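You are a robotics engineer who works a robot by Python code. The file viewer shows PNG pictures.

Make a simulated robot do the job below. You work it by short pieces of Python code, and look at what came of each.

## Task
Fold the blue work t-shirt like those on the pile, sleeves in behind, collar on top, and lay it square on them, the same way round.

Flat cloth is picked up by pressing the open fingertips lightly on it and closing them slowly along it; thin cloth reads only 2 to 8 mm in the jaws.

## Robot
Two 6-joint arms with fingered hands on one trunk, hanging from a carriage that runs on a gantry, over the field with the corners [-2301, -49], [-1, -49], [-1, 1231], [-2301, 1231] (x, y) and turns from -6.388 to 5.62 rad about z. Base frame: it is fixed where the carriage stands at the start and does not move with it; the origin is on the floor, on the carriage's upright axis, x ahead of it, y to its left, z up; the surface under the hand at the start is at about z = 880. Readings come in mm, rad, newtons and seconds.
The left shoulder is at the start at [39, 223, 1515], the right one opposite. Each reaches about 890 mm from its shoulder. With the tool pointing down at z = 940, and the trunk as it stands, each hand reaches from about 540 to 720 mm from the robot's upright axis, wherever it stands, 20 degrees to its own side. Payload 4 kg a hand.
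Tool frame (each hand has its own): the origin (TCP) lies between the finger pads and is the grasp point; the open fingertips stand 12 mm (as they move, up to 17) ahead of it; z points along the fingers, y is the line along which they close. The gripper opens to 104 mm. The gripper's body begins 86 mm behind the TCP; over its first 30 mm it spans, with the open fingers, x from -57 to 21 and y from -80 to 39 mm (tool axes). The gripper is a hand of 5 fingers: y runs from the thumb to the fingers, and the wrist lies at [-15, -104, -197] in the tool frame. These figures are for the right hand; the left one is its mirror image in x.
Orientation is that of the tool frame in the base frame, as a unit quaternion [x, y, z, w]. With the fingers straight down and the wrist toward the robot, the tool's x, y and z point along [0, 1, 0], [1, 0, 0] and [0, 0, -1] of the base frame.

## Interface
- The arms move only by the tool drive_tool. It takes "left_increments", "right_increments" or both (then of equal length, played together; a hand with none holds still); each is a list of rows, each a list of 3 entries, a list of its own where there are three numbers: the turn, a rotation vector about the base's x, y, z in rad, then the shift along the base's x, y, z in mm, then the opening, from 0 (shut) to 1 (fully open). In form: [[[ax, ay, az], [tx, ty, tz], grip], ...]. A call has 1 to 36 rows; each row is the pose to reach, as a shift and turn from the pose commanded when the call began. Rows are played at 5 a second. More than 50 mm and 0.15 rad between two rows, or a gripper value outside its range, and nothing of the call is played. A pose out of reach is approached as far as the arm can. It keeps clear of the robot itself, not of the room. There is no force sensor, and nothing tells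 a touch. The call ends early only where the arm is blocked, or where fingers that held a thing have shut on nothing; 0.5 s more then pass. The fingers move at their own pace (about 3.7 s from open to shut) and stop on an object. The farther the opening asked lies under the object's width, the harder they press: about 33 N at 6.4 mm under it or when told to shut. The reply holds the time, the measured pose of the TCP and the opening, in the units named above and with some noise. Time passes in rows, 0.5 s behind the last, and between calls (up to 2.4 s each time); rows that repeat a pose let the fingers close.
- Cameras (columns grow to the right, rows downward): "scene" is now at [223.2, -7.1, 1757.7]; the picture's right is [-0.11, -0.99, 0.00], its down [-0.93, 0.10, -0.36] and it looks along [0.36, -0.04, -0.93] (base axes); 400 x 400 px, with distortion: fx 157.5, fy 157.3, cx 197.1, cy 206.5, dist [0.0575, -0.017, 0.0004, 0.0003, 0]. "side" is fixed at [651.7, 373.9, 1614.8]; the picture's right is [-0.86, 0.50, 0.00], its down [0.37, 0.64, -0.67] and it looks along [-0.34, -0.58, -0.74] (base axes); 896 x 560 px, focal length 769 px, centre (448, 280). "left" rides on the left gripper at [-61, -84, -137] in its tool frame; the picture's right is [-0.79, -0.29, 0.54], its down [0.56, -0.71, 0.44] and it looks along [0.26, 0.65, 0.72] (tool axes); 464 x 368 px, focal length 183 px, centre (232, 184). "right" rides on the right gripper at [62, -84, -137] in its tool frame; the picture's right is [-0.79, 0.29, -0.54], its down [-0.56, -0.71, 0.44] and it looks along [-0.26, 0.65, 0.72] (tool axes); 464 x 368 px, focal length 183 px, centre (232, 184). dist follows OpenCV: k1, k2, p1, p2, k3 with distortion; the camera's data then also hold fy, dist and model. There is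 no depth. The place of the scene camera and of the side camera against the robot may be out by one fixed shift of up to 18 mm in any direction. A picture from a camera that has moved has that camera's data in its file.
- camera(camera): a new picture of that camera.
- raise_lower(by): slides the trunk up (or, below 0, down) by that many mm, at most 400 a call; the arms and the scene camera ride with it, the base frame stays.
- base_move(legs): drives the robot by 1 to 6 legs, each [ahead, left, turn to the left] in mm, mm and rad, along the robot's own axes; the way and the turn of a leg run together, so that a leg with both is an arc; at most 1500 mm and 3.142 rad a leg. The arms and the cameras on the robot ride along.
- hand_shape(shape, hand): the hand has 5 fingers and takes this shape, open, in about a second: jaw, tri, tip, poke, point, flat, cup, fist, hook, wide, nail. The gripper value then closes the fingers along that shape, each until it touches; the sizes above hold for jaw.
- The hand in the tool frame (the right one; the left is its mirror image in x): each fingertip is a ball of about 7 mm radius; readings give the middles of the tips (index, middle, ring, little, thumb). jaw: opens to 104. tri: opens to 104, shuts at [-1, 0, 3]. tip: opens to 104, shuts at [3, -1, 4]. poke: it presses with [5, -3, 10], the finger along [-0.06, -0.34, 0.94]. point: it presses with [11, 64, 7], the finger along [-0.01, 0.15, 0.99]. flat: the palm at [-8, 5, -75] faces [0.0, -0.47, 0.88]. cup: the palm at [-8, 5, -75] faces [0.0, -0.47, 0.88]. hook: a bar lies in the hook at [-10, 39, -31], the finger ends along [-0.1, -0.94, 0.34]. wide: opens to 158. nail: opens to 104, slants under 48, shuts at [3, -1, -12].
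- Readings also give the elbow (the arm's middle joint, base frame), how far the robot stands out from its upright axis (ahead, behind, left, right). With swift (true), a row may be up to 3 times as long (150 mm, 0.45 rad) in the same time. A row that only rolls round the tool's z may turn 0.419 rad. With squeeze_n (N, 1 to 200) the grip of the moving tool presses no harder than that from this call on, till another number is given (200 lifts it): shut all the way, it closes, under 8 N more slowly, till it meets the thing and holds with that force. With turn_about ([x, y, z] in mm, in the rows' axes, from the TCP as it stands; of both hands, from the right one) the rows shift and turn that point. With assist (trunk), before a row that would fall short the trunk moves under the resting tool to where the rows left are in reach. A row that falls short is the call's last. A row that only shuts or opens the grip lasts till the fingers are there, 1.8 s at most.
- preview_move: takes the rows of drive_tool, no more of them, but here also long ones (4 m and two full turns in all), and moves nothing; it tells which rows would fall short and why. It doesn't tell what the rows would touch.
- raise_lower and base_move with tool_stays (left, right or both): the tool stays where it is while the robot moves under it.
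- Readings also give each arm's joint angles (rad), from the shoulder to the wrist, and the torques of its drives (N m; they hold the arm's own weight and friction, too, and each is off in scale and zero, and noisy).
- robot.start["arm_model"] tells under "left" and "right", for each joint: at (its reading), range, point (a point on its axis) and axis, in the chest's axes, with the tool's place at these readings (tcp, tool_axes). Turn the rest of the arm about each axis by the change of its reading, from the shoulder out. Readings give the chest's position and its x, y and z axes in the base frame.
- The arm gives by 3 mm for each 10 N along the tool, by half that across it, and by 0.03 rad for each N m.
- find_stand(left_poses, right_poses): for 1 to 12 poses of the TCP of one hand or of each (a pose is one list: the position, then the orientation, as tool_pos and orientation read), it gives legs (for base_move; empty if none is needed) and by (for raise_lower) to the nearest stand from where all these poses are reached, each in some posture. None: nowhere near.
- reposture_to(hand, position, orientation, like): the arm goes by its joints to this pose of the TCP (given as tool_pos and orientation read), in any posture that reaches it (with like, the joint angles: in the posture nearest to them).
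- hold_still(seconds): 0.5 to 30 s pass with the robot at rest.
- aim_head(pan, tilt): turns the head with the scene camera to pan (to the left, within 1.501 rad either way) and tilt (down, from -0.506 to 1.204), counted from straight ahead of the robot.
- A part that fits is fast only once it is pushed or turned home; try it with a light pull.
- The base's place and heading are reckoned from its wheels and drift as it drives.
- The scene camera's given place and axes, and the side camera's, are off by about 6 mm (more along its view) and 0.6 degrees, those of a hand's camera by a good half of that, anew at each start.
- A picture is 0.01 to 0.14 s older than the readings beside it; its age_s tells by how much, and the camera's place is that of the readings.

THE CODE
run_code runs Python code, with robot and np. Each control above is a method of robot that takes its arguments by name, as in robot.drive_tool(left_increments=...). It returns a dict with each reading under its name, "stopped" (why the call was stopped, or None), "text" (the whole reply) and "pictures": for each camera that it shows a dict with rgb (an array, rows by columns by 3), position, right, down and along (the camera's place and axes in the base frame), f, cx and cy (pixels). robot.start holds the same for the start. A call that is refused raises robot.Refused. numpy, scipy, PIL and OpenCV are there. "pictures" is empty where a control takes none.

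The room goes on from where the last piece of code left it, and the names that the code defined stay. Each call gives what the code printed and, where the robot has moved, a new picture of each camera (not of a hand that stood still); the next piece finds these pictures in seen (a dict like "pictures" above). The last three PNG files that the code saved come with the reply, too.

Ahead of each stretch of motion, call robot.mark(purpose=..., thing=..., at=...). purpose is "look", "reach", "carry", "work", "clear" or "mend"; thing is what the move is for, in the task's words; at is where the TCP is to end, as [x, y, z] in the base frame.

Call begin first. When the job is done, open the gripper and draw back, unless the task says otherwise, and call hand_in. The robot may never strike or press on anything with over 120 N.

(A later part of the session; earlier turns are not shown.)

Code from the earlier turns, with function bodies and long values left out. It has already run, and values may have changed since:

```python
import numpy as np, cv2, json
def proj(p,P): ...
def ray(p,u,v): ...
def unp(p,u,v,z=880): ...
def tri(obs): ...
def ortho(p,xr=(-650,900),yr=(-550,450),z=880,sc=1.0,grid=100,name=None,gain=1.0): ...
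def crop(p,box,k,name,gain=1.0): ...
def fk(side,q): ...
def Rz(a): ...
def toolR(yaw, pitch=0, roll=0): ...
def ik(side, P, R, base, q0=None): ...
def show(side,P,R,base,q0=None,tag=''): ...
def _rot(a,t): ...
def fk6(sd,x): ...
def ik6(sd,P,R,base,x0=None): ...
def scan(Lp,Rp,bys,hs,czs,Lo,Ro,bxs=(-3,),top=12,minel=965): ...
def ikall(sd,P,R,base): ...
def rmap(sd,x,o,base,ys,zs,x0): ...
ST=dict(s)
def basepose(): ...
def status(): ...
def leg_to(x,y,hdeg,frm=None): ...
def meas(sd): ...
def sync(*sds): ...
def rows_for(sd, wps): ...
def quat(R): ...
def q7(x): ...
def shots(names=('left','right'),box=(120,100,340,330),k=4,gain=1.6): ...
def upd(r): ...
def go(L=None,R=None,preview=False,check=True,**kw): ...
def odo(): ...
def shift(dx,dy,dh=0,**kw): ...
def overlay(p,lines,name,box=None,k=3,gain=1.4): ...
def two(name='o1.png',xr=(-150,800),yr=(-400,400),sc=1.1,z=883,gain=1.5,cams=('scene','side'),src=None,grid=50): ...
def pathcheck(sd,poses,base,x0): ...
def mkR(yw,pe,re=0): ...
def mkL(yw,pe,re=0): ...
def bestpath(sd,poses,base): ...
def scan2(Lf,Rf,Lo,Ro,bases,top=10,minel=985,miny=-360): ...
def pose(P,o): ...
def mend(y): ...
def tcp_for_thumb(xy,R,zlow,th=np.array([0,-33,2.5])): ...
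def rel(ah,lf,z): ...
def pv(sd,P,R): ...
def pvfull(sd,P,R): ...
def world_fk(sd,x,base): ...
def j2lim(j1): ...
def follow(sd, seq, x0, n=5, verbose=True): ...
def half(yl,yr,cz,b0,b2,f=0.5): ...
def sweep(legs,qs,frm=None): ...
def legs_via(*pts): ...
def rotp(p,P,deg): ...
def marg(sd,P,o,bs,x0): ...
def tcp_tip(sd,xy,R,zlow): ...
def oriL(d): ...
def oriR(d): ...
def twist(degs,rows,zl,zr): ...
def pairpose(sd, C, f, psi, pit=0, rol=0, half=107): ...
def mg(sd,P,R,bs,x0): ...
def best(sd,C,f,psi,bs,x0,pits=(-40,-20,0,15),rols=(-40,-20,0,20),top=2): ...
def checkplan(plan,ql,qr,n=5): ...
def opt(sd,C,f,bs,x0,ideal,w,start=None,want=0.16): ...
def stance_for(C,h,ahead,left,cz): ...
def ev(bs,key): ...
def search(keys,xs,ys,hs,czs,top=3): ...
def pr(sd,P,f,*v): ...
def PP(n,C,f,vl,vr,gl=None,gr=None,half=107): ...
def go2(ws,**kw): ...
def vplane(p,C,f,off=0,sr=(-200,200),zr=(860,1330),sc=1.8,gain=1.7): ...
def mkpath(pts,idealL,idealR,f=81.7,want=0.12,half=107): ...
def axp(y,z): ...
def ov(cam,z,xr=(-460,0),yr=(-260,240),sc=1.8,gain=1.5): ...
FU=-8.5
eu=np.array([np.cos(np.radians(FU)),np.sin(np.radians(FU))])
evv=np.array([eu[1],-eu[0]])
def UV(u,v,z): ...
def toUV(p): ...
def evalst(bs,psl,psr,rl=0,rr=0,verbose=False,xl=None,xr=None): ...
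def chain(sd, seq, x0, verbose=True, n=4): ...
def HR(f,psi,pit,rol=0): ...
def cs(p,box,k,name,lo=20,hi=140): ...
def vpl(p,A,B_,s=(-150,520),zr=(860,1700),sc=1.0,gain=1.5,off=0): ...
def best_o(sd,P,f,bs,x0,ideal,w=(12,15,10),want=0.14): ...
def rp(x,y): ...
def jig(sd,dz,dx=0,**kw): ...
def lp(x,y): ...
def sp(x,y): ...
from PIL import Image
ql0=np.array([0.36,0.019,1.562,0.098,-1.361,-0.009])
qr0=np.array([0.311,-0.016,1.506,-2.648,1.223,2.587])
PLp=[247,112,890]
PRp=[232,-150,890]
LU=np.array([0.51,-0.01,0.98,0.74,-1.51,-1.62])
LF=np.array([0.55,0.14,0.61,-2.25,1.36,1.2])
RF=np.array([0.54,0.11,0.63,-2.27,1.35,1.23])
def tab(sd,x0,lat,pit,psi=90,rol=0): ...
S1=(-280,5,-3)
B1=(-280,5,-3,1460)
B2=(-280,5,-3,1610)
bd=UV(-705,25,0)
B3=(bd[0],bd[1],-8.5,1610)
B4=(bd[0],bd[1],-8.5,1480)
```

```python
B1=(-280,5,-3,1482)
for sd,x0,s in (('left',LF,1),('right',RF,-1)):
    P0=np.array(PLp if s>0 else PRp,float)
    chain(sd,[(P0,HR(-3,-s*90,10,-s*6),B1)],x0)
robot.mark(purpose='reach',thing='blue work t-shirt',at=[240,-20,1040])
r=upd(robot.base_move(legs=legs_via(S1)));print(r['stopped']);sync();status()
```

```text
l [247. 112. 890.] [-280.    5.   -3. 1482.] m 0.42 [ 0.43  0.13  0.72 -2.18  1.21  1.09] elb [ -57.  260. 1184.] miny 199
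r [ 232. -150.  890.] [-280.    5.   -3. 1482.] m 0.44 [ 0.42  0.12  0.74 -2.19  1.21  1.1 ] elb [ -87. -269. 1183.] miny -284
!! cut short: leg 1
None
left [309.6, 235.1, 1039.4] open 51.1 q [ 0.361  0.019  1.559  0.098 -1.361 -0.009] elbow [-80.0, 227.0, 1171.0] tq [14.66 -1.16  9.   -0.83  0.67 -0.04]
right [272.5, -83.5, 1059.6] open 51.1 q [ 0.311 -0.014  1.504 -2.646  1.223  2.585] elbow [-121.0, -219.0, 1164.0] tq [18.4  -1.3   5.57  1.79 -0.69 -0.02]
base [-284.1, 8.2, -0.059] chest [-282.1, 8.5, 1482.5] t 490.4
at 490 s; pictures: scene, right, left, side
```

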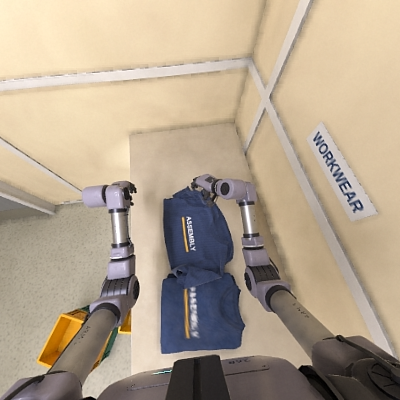

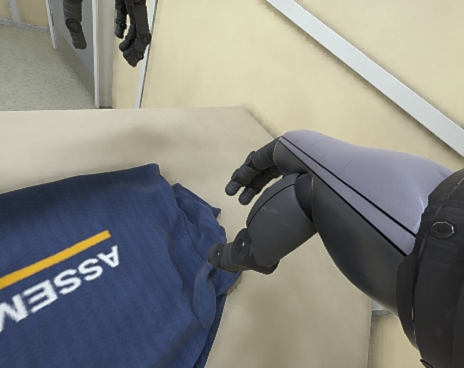

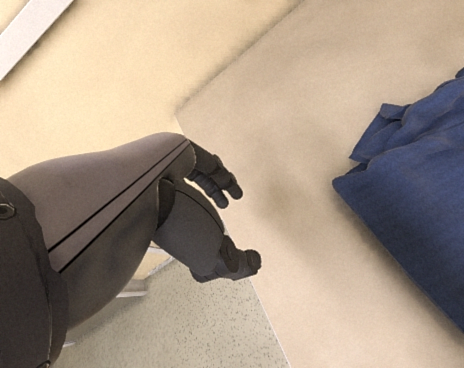

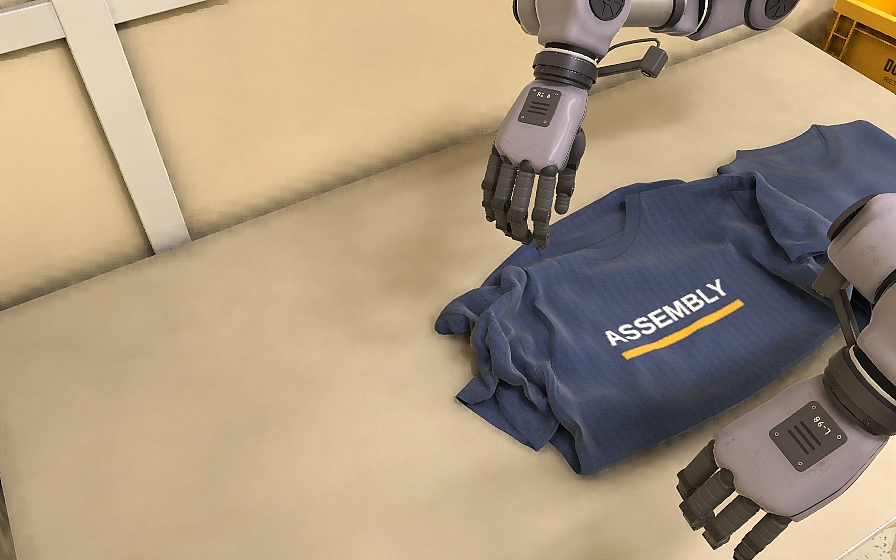

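```python
print([l for l in ST['text'].split('\n') if 'cut' in l])
src=dict(seen)
Image.fromarray(np.hstack([ortho(src[k],xr=(100,420),yr=(-260,200),z=892,sc=1.4,gain=1.6,grid=50) for k in ('scene','side','right')])).save('o1.png')
Image.fromarray(ortho(src['left'],xr=(100,420),yr=(-260,200),z=892,sc=1.4,gain=1.6,grid=50)).save('o2.png')
```

```text
['cut short: leg 1']
at 490 s; pictures: o1.png, o2.png
```

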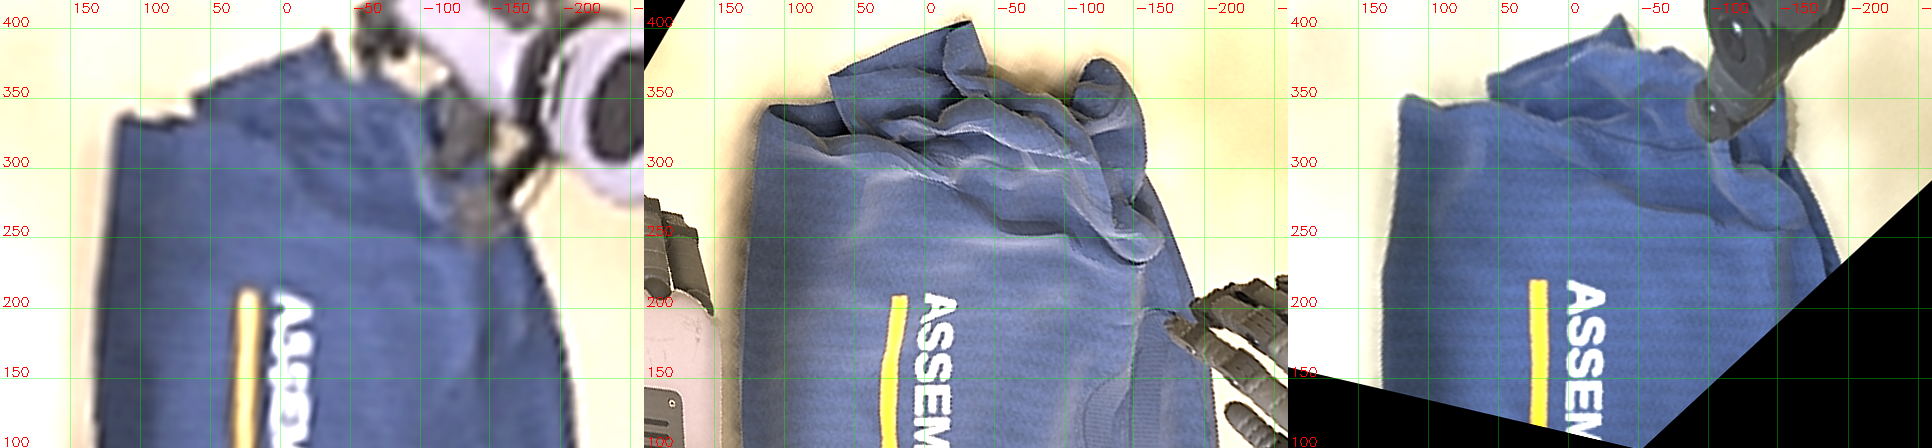

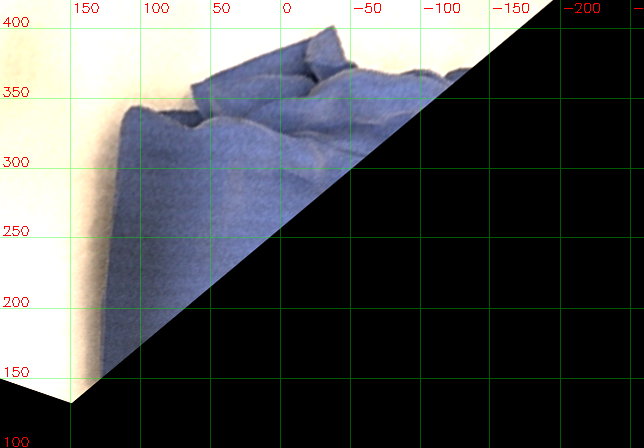

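```python
b=basepose();print(b)
RLp=HR(-3,-90,10,-6);RRp=HR(-3,90,10,6)
robot.mark(purpose='reach',thing='blue work t-shirt',at=[232,-157,975])
r=go(R=[(10,[232,-157,975],RRp,0.62)])
if r:
    m,x,W=mg('left',[247,118,985],RLp,b,LF);print(m,x)
    robot.mark(purpose='reach',thing='blue work t-shirt',at=[247,118,985])
    r=upd(robot.reposture_to(hand='left',position=[247,118,985],orientation=quat(RLp),like=q7(x)));print(r['stopped']);sync()
status()
```

```text
(np.float64(-282.1), np.float64(8.5), -3.3804509912718568, np.float64(1482.5))
right cmd [ 232. -157.  975.] meas-cmd [0.  0.3 0. ] rot err [ 0.002 -0.003 -0.003] open 64.3
0.5739402655364698 [ 0.36808057  0.17251027  1.12925887 -2.2114684   1.42919468  1.36914395]
None
left [246.9, 117.6, 984.7] open 51.1 q [ 0.37   0.171  1.126 -2.21   1.429  1.365] elbow [-76.0, 278.0, 1177.0] tq [14.71 -0.43  7.99  1.45  0.03  0.09]
right [232.3, -156.9, 975.2] open 64.3 q [ 0.374  0.161  1.091 -2.217  1.408  1.339] elbow [-106.0, -280.0, 1177.0] tq [19.92  2.29  5.52  1.93  0.02 -0.04]
base [-284.1, 8.1, -0.059] chest [-281.9, 8.3, 1482.5] t 497.0
at 497 s; pictures: scene, right, left, side
```

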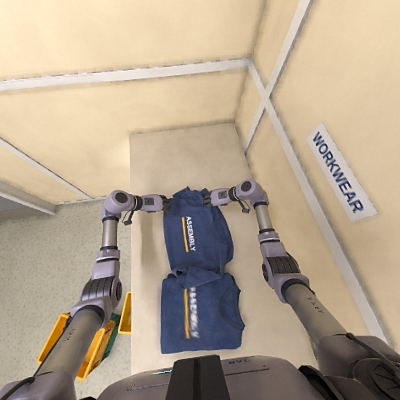

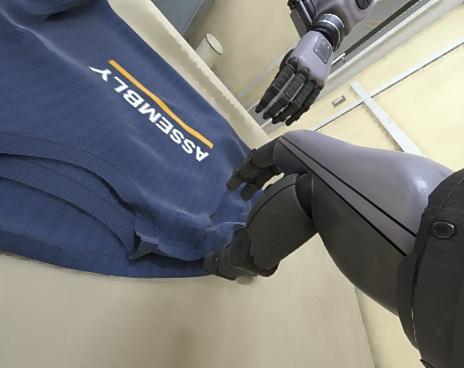

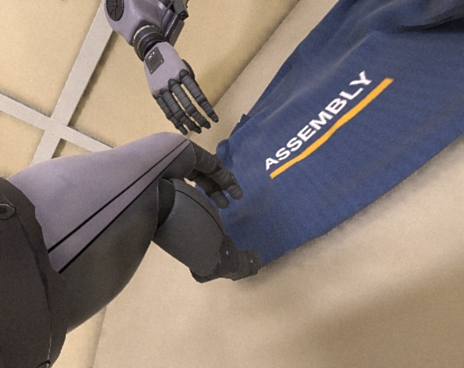

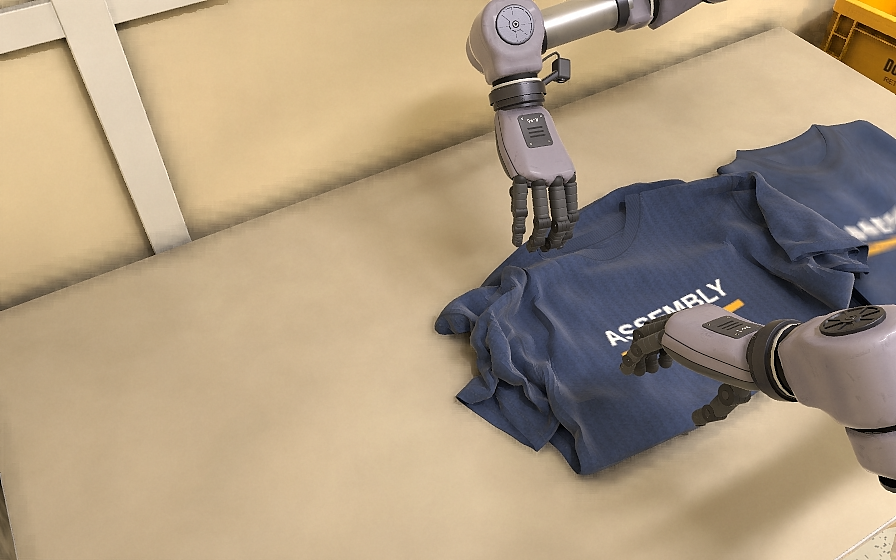

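```python
prev=dict(src);src=dict(seen)
p=robot.camera(camera='right')['pictures']['right'];src['right']=p
crop(p,(40,140,300,310),5,'c1.png',2.0)
Image.fromarray(np.hstack([ortho(p,xr=(120,320),yr=(-230,-60),z=z,sc=3.2,gain=2,grid=20) for z in (884,900)]+[ortho(prev['right'],xr=(120,320),yr=(-230,-60),z=900,sc=3.2,gain=1.6,grid=20)])).save('o1.png')
print(p['position'])
```

```text
[ 141.9 -249.1 1091.2]
at 497 s; pictures: c1.png, o1.png
```

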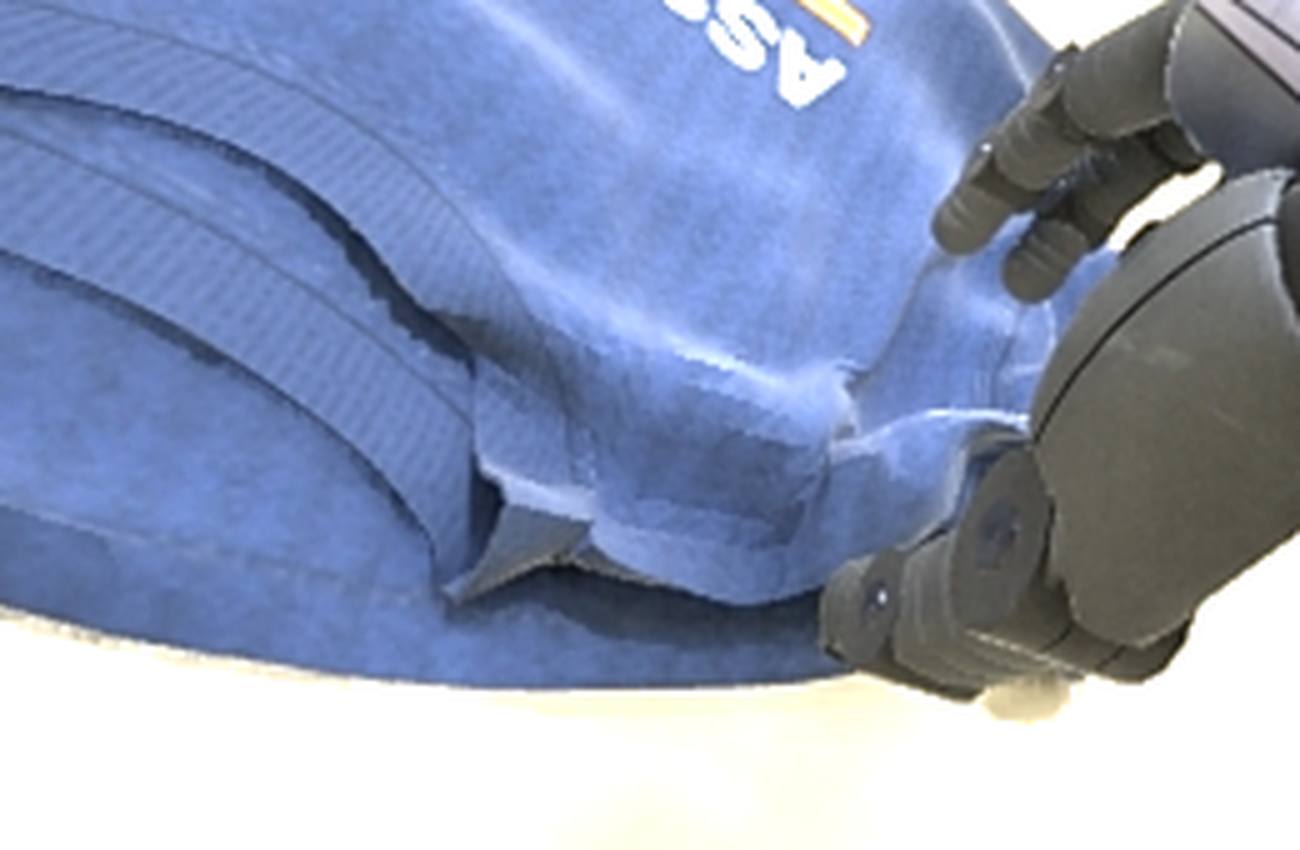

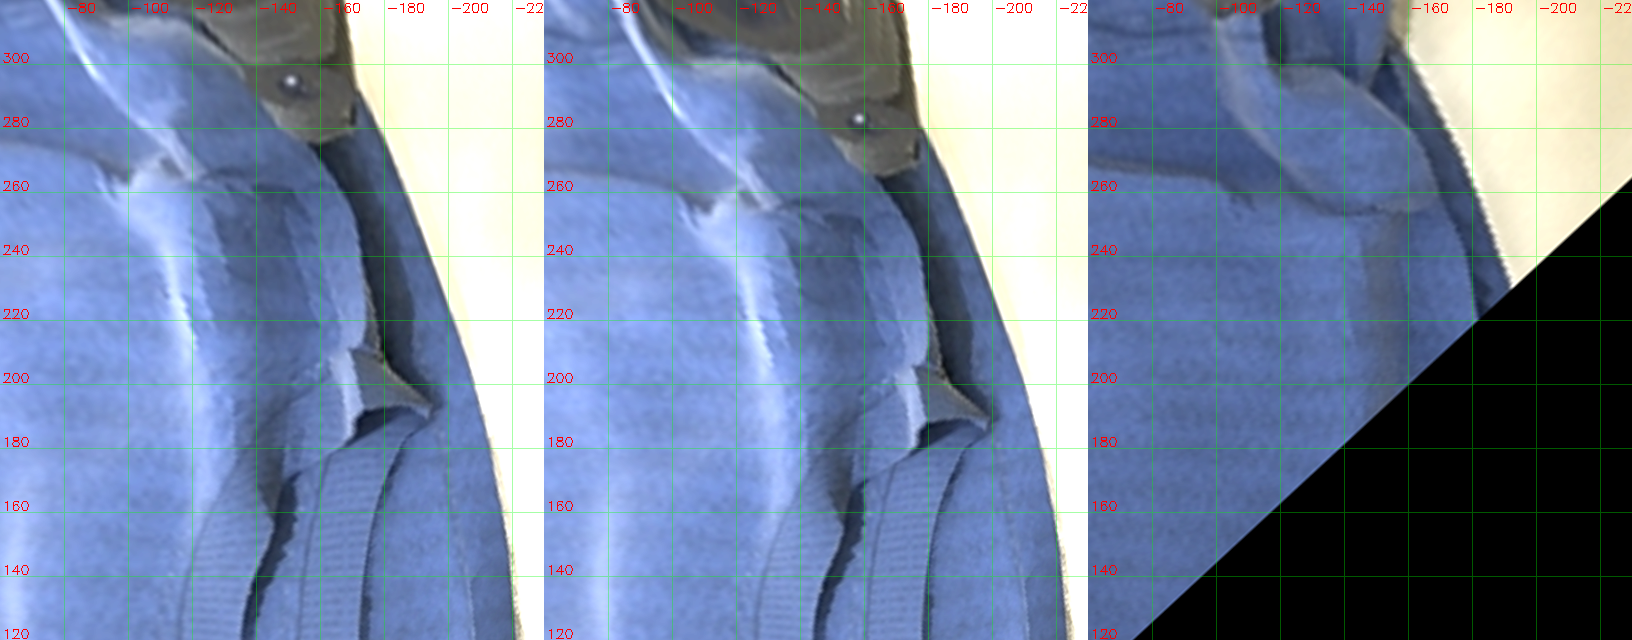

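```python
def tips(sd,g):
    m=1 if sd=='right' else -1
    th=np.array([0,np.interp(g,[0,.49,1],[-8,-33.3,-60]),np.interp(g,[0,.49,1],[3,2.5,2])])
    ix=np.array([m*np.interp(g,[0,.49,1],[6,8.6,11]),np.interp(g,[0,.49,1],[7,32.4,58]),np.interp(g,[0,.49,1],[4,4,3])])
    mi=np.array([-m*9.8,np.interp(g,[0,.49,1],[7,33.3,59]),4])
    return th,ix,mi
def bythumb(sd,T,R,g,show=True):
    # T: x,y of the thumb tip and z of its lowest point
    th,ix,mi=tips(sd,g);P=np.array(T,float)+[0,0,7]-R@th
    if show: print(sd,'g',g,'TCP',P.round(1),'index',(P+R@ix-[0,0,7]).round(1),'middle',(P+R@mi-[0,0,7]).round(1))
    return P
Ra,Rb=HR(-3,90,5,11),HR(-3,90,5,17);La,Lb=HR(-3,-90,5,-11),HR(-3,-90,5,-15)
Rm=HR(-3,90,5,14);Lm=HR(-3,-90,5,-13)
r0=bythumb('right',(232,-203,878.7),Ra,0.53);r1=bythumb('right',(233,-181,878.5),Rm,0.26);r2=bythumb('right',(234,-163,878.5),Rb,0)
l0=bythumb('left',(248,140,879),La,0.42);l1=bythumb('left',(247.5,125,879),Lm,0.21);l2=bythumb('left',(247,112,879),Lb,0)
WL=[(5,l0+[0,0,14],La,0.42),(7,l0,La,0.42),(8,l0,La,0.42),(13,l1,Lm,0.21),(18,l2,Lb,0),(21,l2,Lb,0)]
WR=[(5,r0+[0,0,14],Ra,0.53),(7,r0,Ra,0.53),(8,r0,Ra,0.53),(13,r1,Rm,0.26),(18,r2,Rb,0),(21,r2,Rb,0)]
print(go(WL,WR,preview=True))
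```

```text
right g 0.53 TCP [ 233.6 -168.8  894.9] index [ 227.  -133.7  889.8] middle [ 245.5 -134.1  891.5]
right g 0.26 TCP [ 233.8 -160.9  893.3] index [ 227.9 -139.6  886.8] middle [ 245.  -140.4  888.4]
right g 0 TCP [ 234.1 -156.2  890.7] index [ 228.9 -147.9  881.4] middle [ 244.6 -149.1  882.7]
left g 0.42 TCP [246.3 111.4 894.2] index [236.9  82.7 888.1] middle [254.8  81.3 889.7]
left g 0.21 TCP [246.3 107.3 892.9] index [238.6  89.2 885.5] middle [255.5  88.3 887. ]
left g 0 TCP [246.4 105.1 891. ] index [240.3  97.4 881.4] middle [256.1  97.  882.7]
PREVIEW: ['every row is in reach']
True
at 497 s; pictures: scene, side
```

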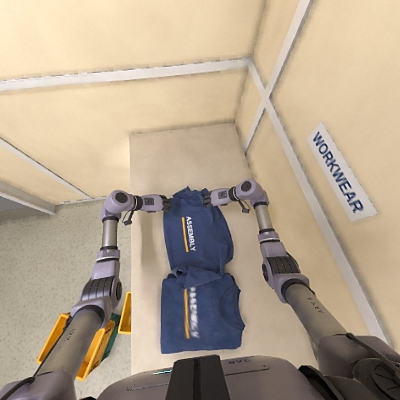

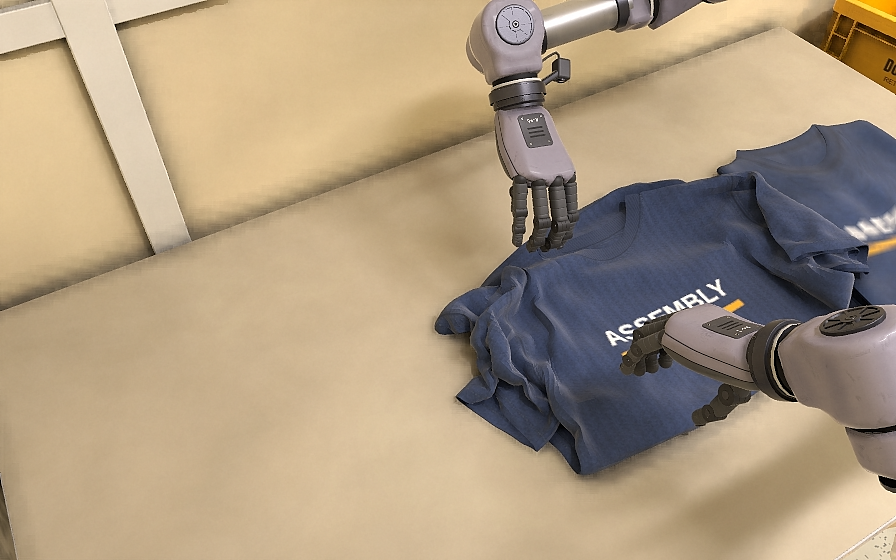

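```python
robot.mark(purpose='reach',thing='blue work t-shirt',at=[float(v) for v in r0])
r=go(WL[:2],WR[:2]);status()
for sd in ('left','right'):
    src[sd]=robot.camera(camera=sd)['pictures'][sd]
crop(src['right'],(60,130,320,320),4,'c1.png',2.0);crop(src['left'],(150,130,410,320),4,'c2.png',2.0)
```

```text
left cmd [246.3 111.4 894.2] meas-cmd [1.4 0.3 3.2] rot err [0.003 0.    0.004] open 43.7
right cmd [ 233.6 -168.8  894.9] meas-cmd [ 1.4 -1.   3.6] rot err [-0.013  0.002 -0.002] open 55.1
left [247.7, 111.7, 897.4] open 43.7 q [ 0.522  0.138  0.543 -2.115  1.269  1.054] elbow [-31.0, 265.0, 1203.0] tq [12.04 -1.15  6.04  0.47 -0.28 -0.09]
right [235.0, -169.8, 898.5] open 55.1 q [ 0.553  0.159  0.496 -2.112  1.281  1.023] elbow [-54.0, -282.0, 1210.0] tq [16.4   1.47  3.19  0.4  -0.52 -0.26]
base [-284.1, 8.1, -0.059] chest [-281.7, 8.2, 1483.0] t 498.8
at 499 s; pictures: scene, right, left, side, c1.png, c2.png
```

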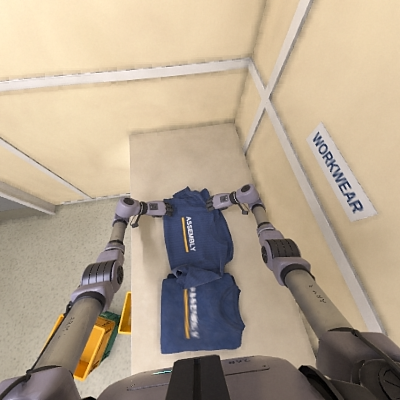

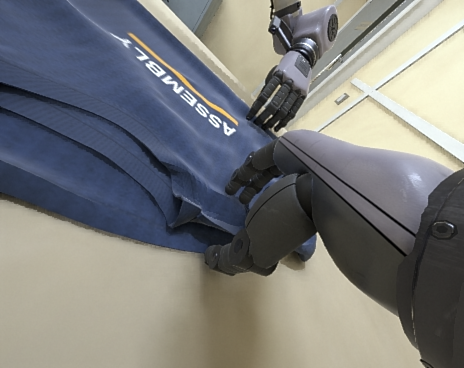

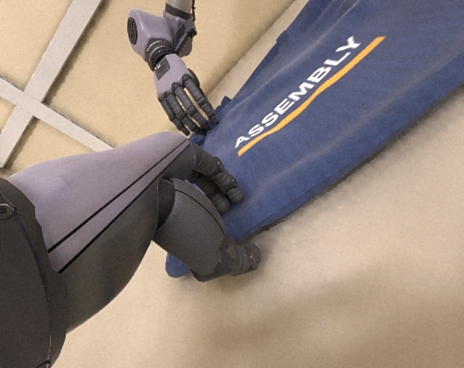

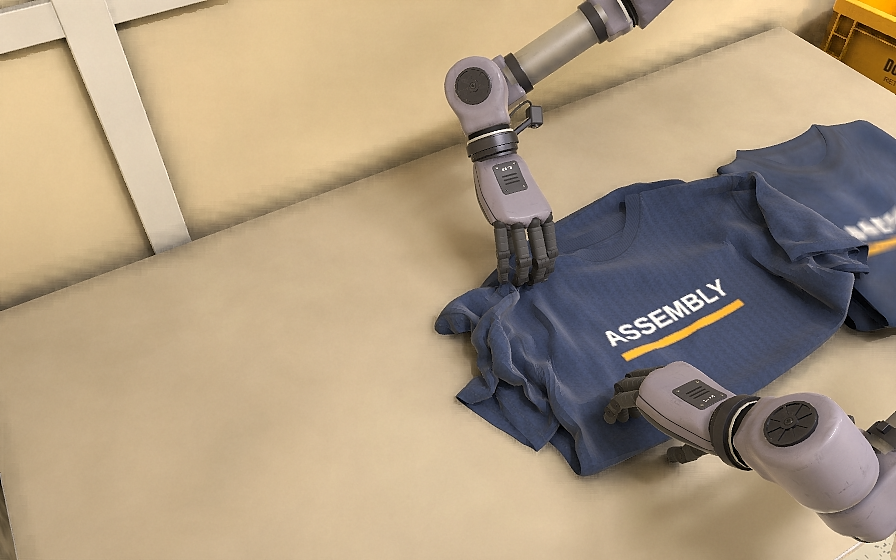

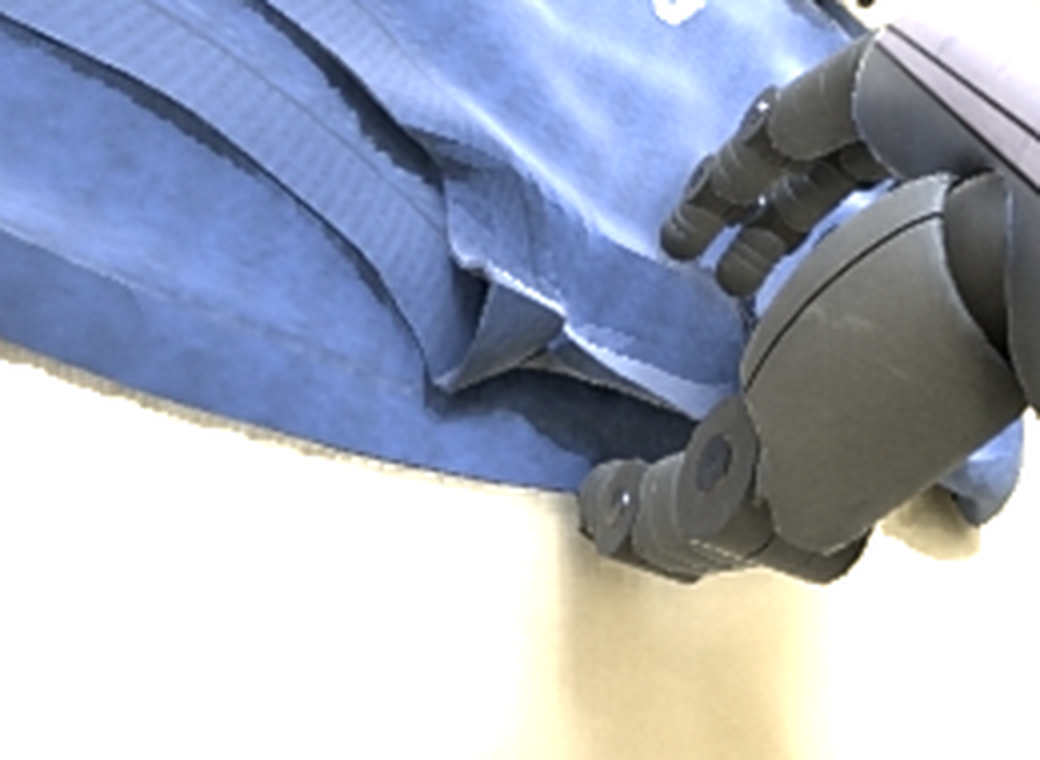

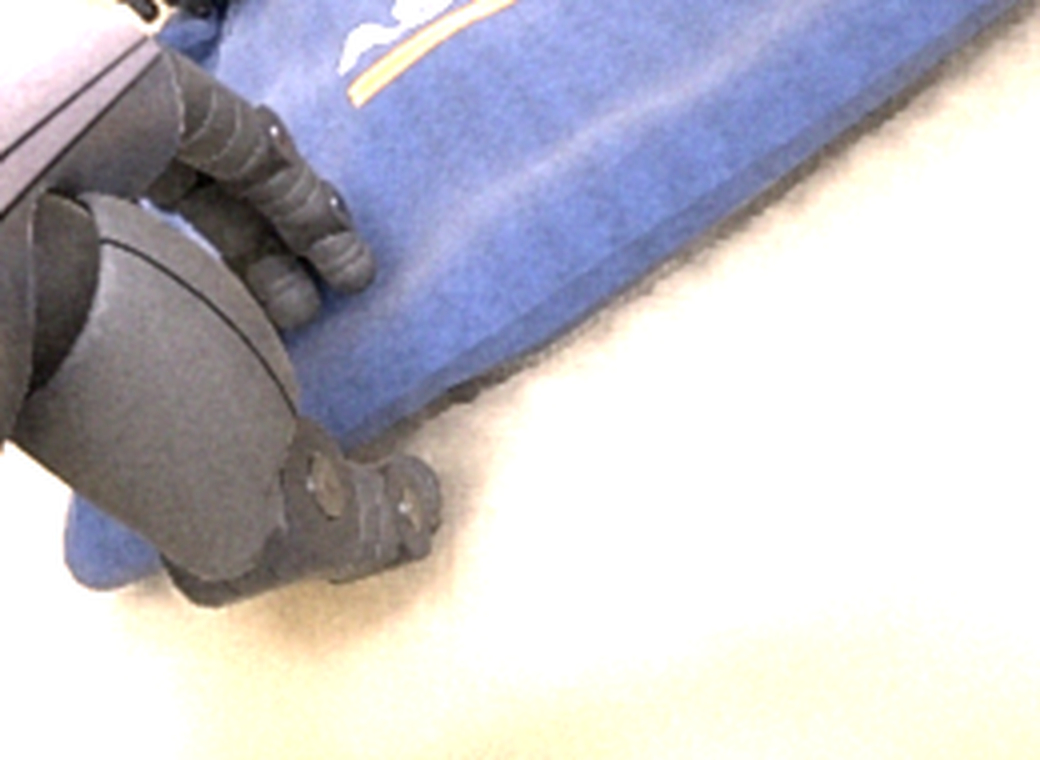

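```python
robot.mark(purpose='reach',thing='blue work t-shirt',at=[float(v) for v in r2])
dz=np.array([0,0,1.0])
WL2=[(5,l1+dz,Lm,0.21),(10,l2+dz*1.5,Lb,0),(13,l2+dz*1.5,Lb,0)]
WR2=[(5,r1+dz*.5,Rm,0.26),(10,r2+dz,Rb,0),(13,r2+dz,Rb,0)]
r=go(WL2,WR2);status()
for sd in ('left','right'):
    src[sd]=robot.camera(camera=sd)['pictures'][sd]
crop(src['right'],(60,130,320,320),4,'c1.png',2.0);crop(src['left'],(150,130,410,320),4,'c2.png',2.0)
```

```text
left cmd [246.4 105.1 892.5] meas-cmd [1.  0.2 1.8] rot err [-0.001  0.004  0.002] open 4.5
right cmd [ 234.1 -156.2  891.7] meas-cmd [ 0.4 -0.5  1.6] rot err [-0.001 -0.005  0.004] open 8.8
left [247.4, 105.3, 894.3] open 4.5 q [ 0.571  0.136  0.4   -2.026  1.264  0.951] elbow [-17.0, 263.0, 1212.0] tq [14.63  0.78  7.19  0.63  0.04 -0.06]
right [234.5, -156.7, 893.3] open 8.8 q [ 0.635  0.15   0.253 -1.981  1.267  0.845] elbow [-32.0, -281.0, 1226.0] tq [20.37  2.9   3.42  0.8   0.19 -0.03]
base [-284.1, 8.1, -0.059] chest [-281.8, 8.3, 1482.5] t 501.9
at 502 s; pictures: scene, right, left, side, c1.png, c2.png
```

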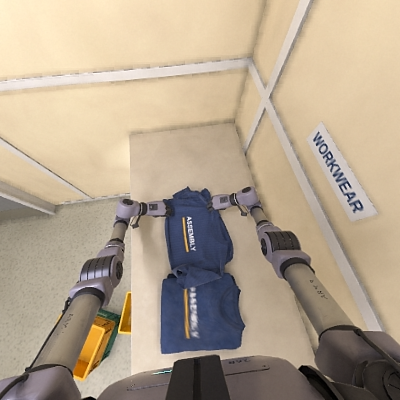

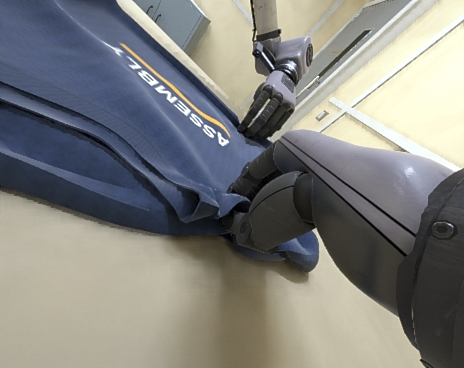

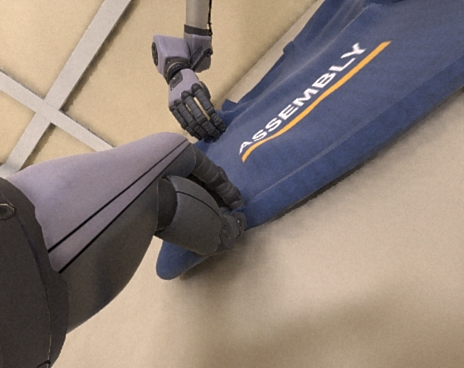

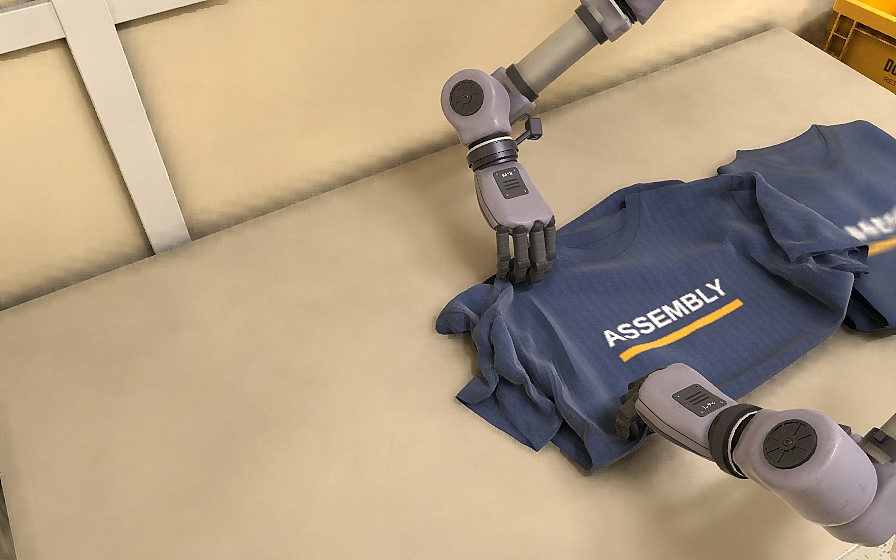

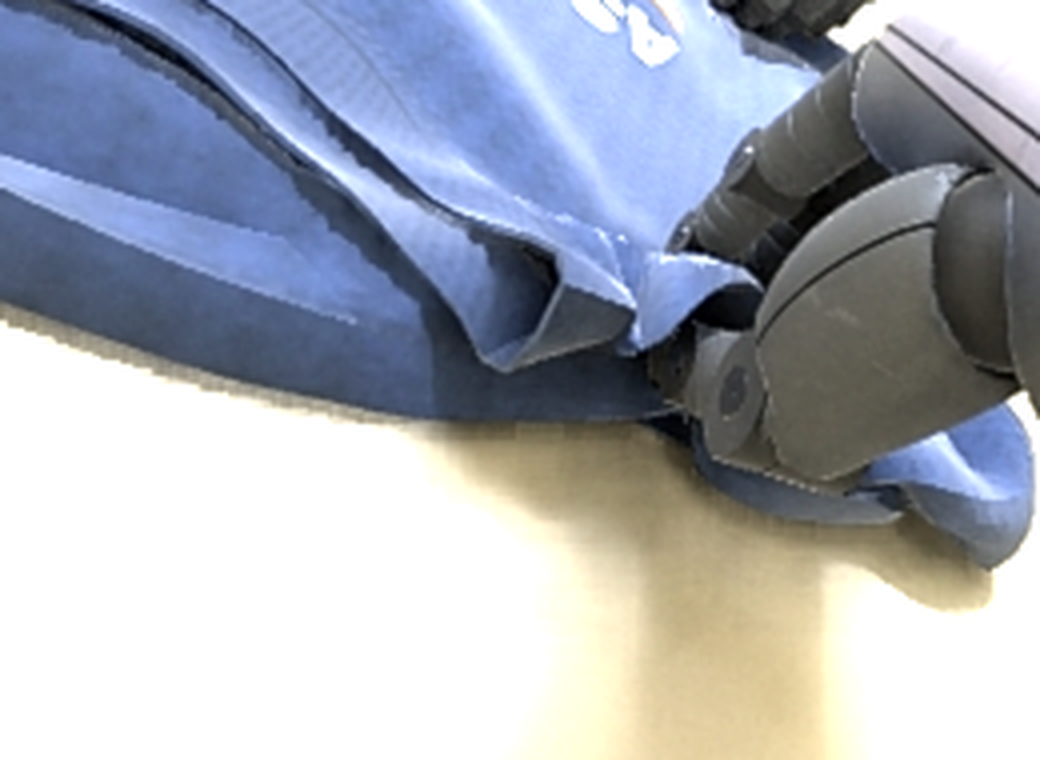

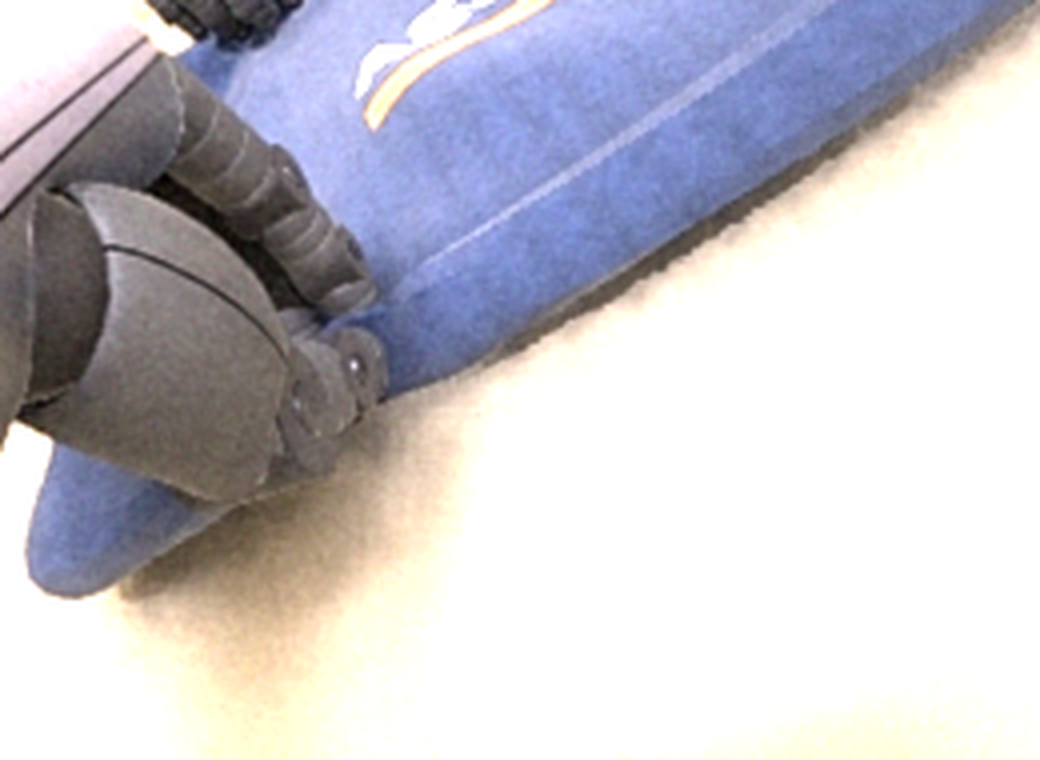

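```python
robot.mark(purpose='carry',thing='blue work t-shirt',at=[240,-26,975])
r=go([(7,[246,107,975],HR(-3,-90,10,-15),0)],[(7,[233,-158,975],HR(-3,90,10,15),0)]);status()
for sd in ('left','right'):
    src[sd]=robot.camera(camera=sd)['pictures'][sd]
crop(src['right'],(40,110,360,360),4,'c1.png',2.0);crop(src['left'],(120,110,440,360),4,'c2.png',2.0)
```

```text
left cmd [246. 107. 975.] meas-cmd [0.8 0.5 0.3] rot err [0.004 0.003 0.005] open 2.2
right cmd [ 233. -158.  975.] meas-cmd [ 0.9 -0.2  0.8] rot err [0.002 0.003 0.005] open 7.7
left [246.8, 107.5, 975.3] open 2.2 q [ 0.379  0.173  0.99  -2.042  1.386  1.257] elbow [-73.0, 279.0, 1179.0] tq [14.12  1.28  8.69  1.32  0.04 -0.02]
right [233.9, -158.2, 975.8] open 7.7 q [ 0.398  0.187  0.953 -2.026  1.405  1.225] elbow [-99.0, -289.0, 1183.0] tq [20.68  4.26  5.17  1.82  0.24 -0.03]
base [-284.1, 8.1, -0.059] chest [-281.9, 8.3, 1482.5] t 504.4
at 505 s; pictures: scene, right, left, side, c1.png, c2.png
```

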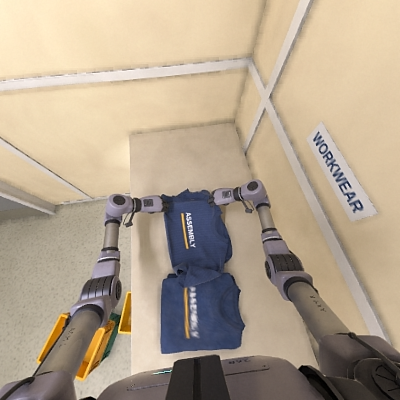

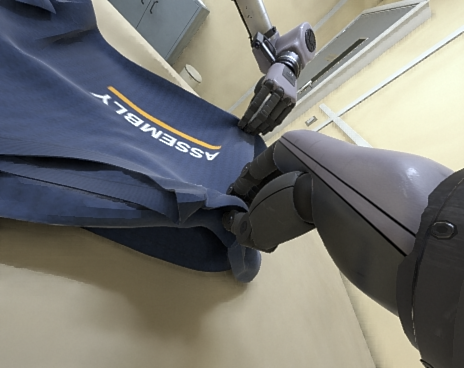

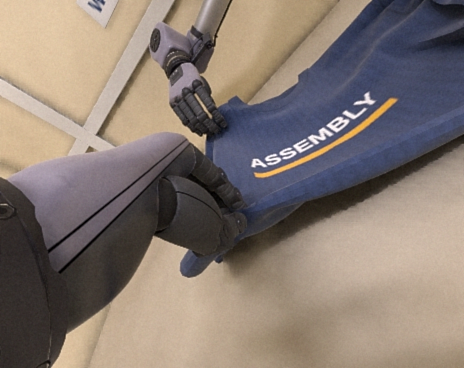

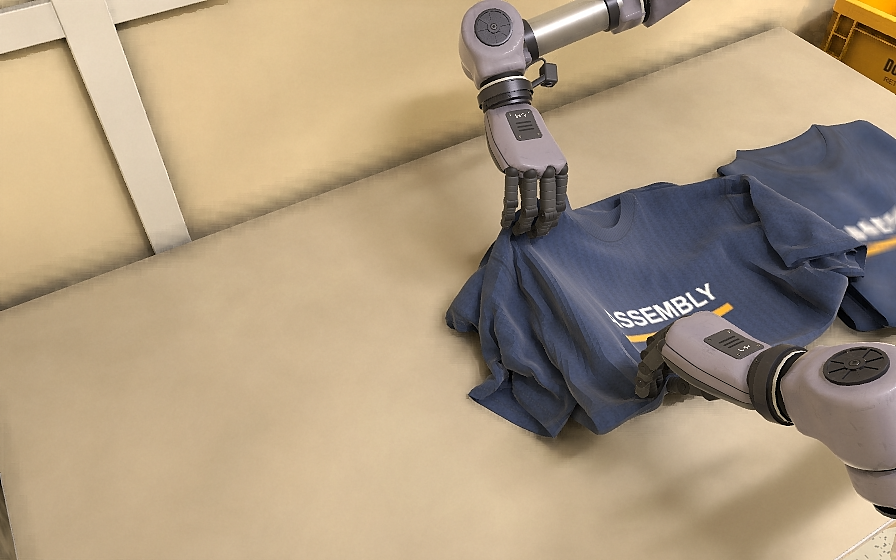

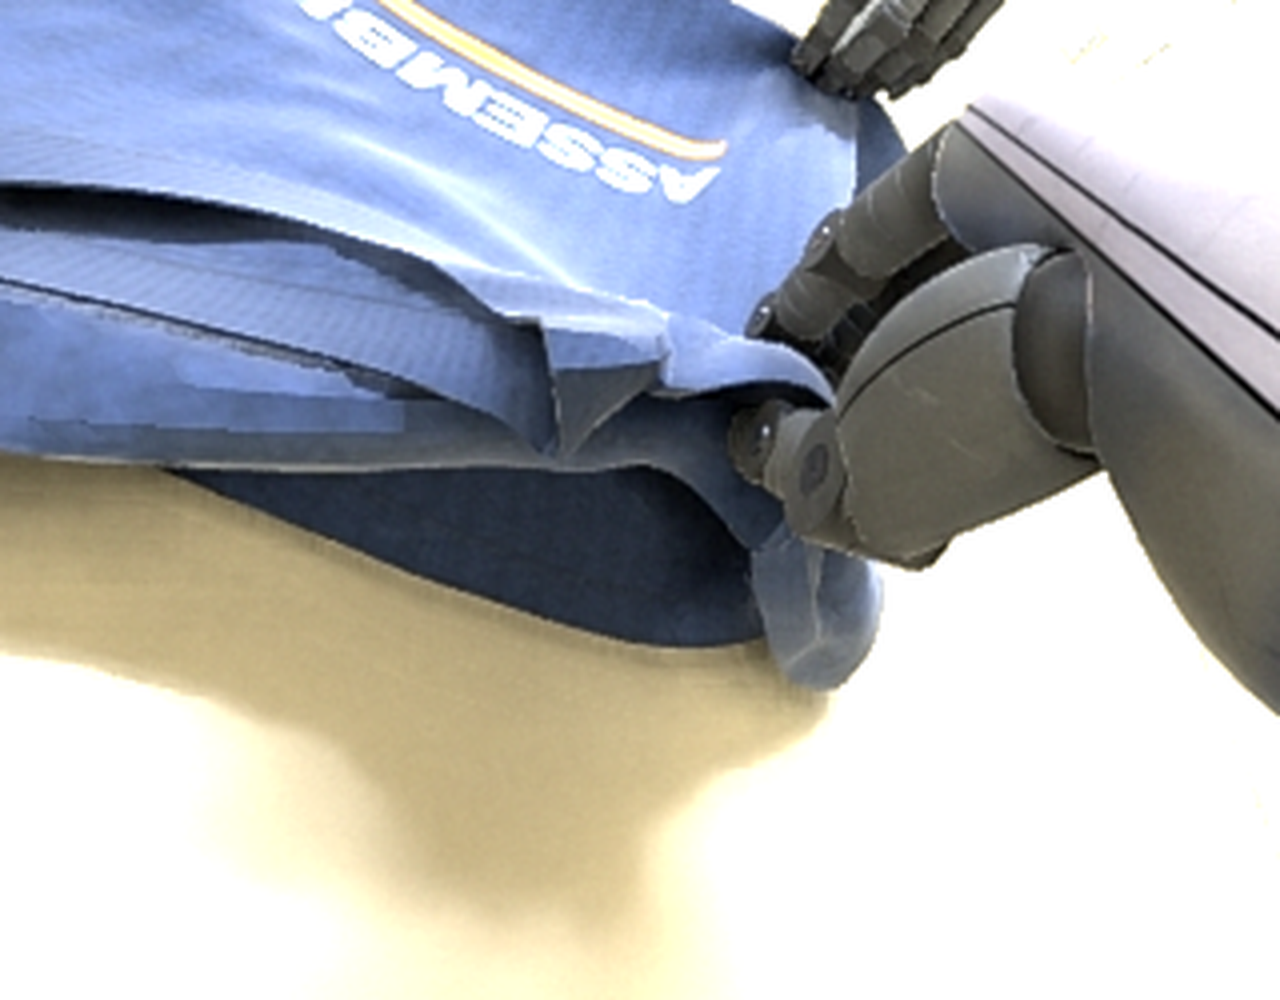

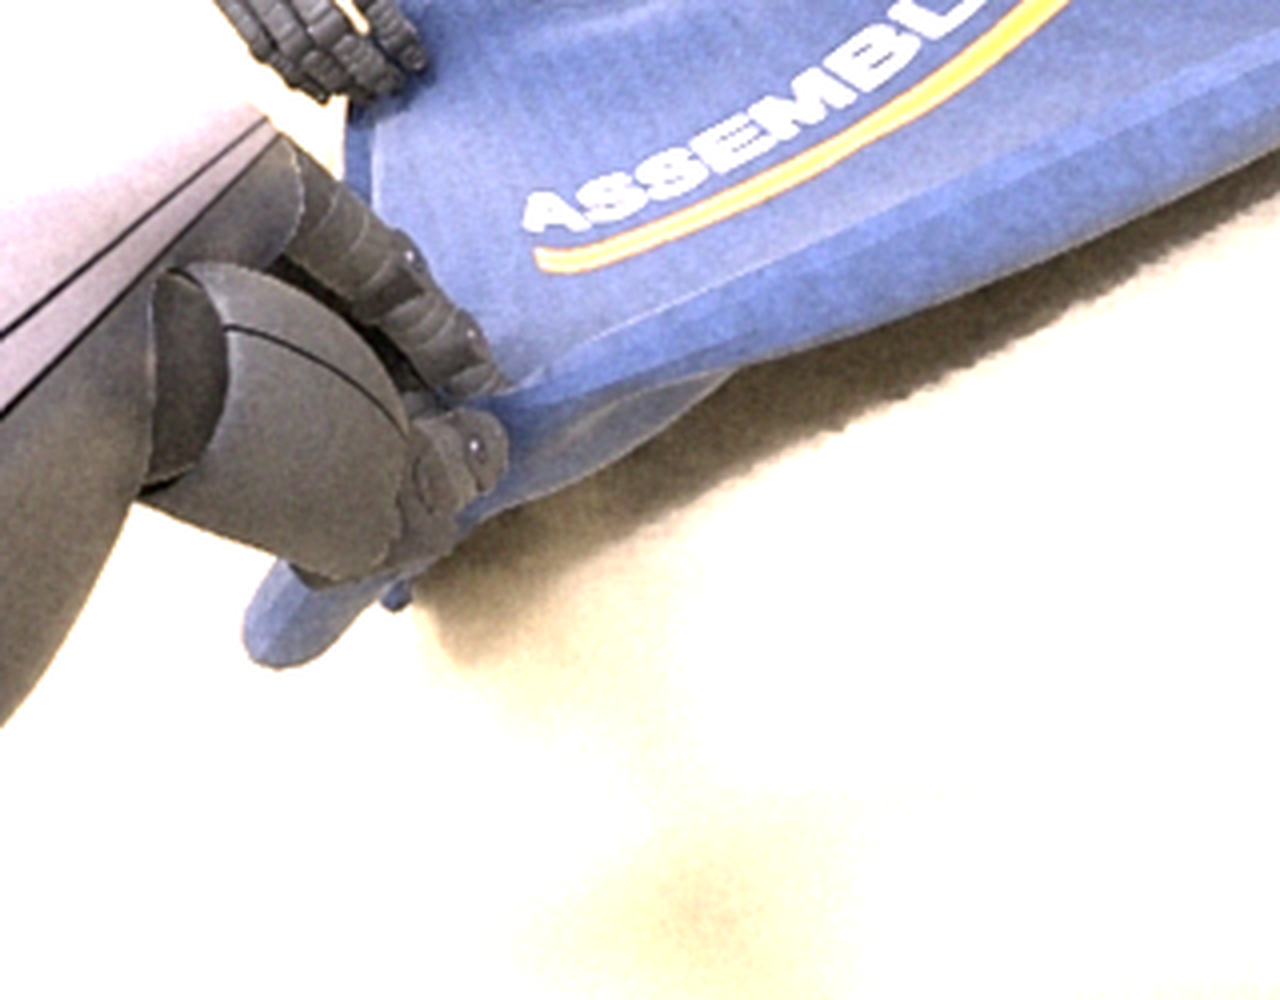

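```python
p=src['right']
Image.fromarray(np.hstack([ortho(p,xr=(100,380),yr=(-240,-60),z=z,sc=3,gain=2.2,grid=20) for z in (884,895)])).save('o1.png')
p=src['left']
Image.fromarray(np.hstack([ortho(p,xr=(100,380),yr=(0,180),z=z,sc=3,gain=1.6,grid=20) for z in (884,900)])).save('o2.png')
cs(seen['side'],(420,150,760,490),3,'c1.png',10,150)
```

```text
at 505 s; pictures: o1.png, o2.png, c1.png
```

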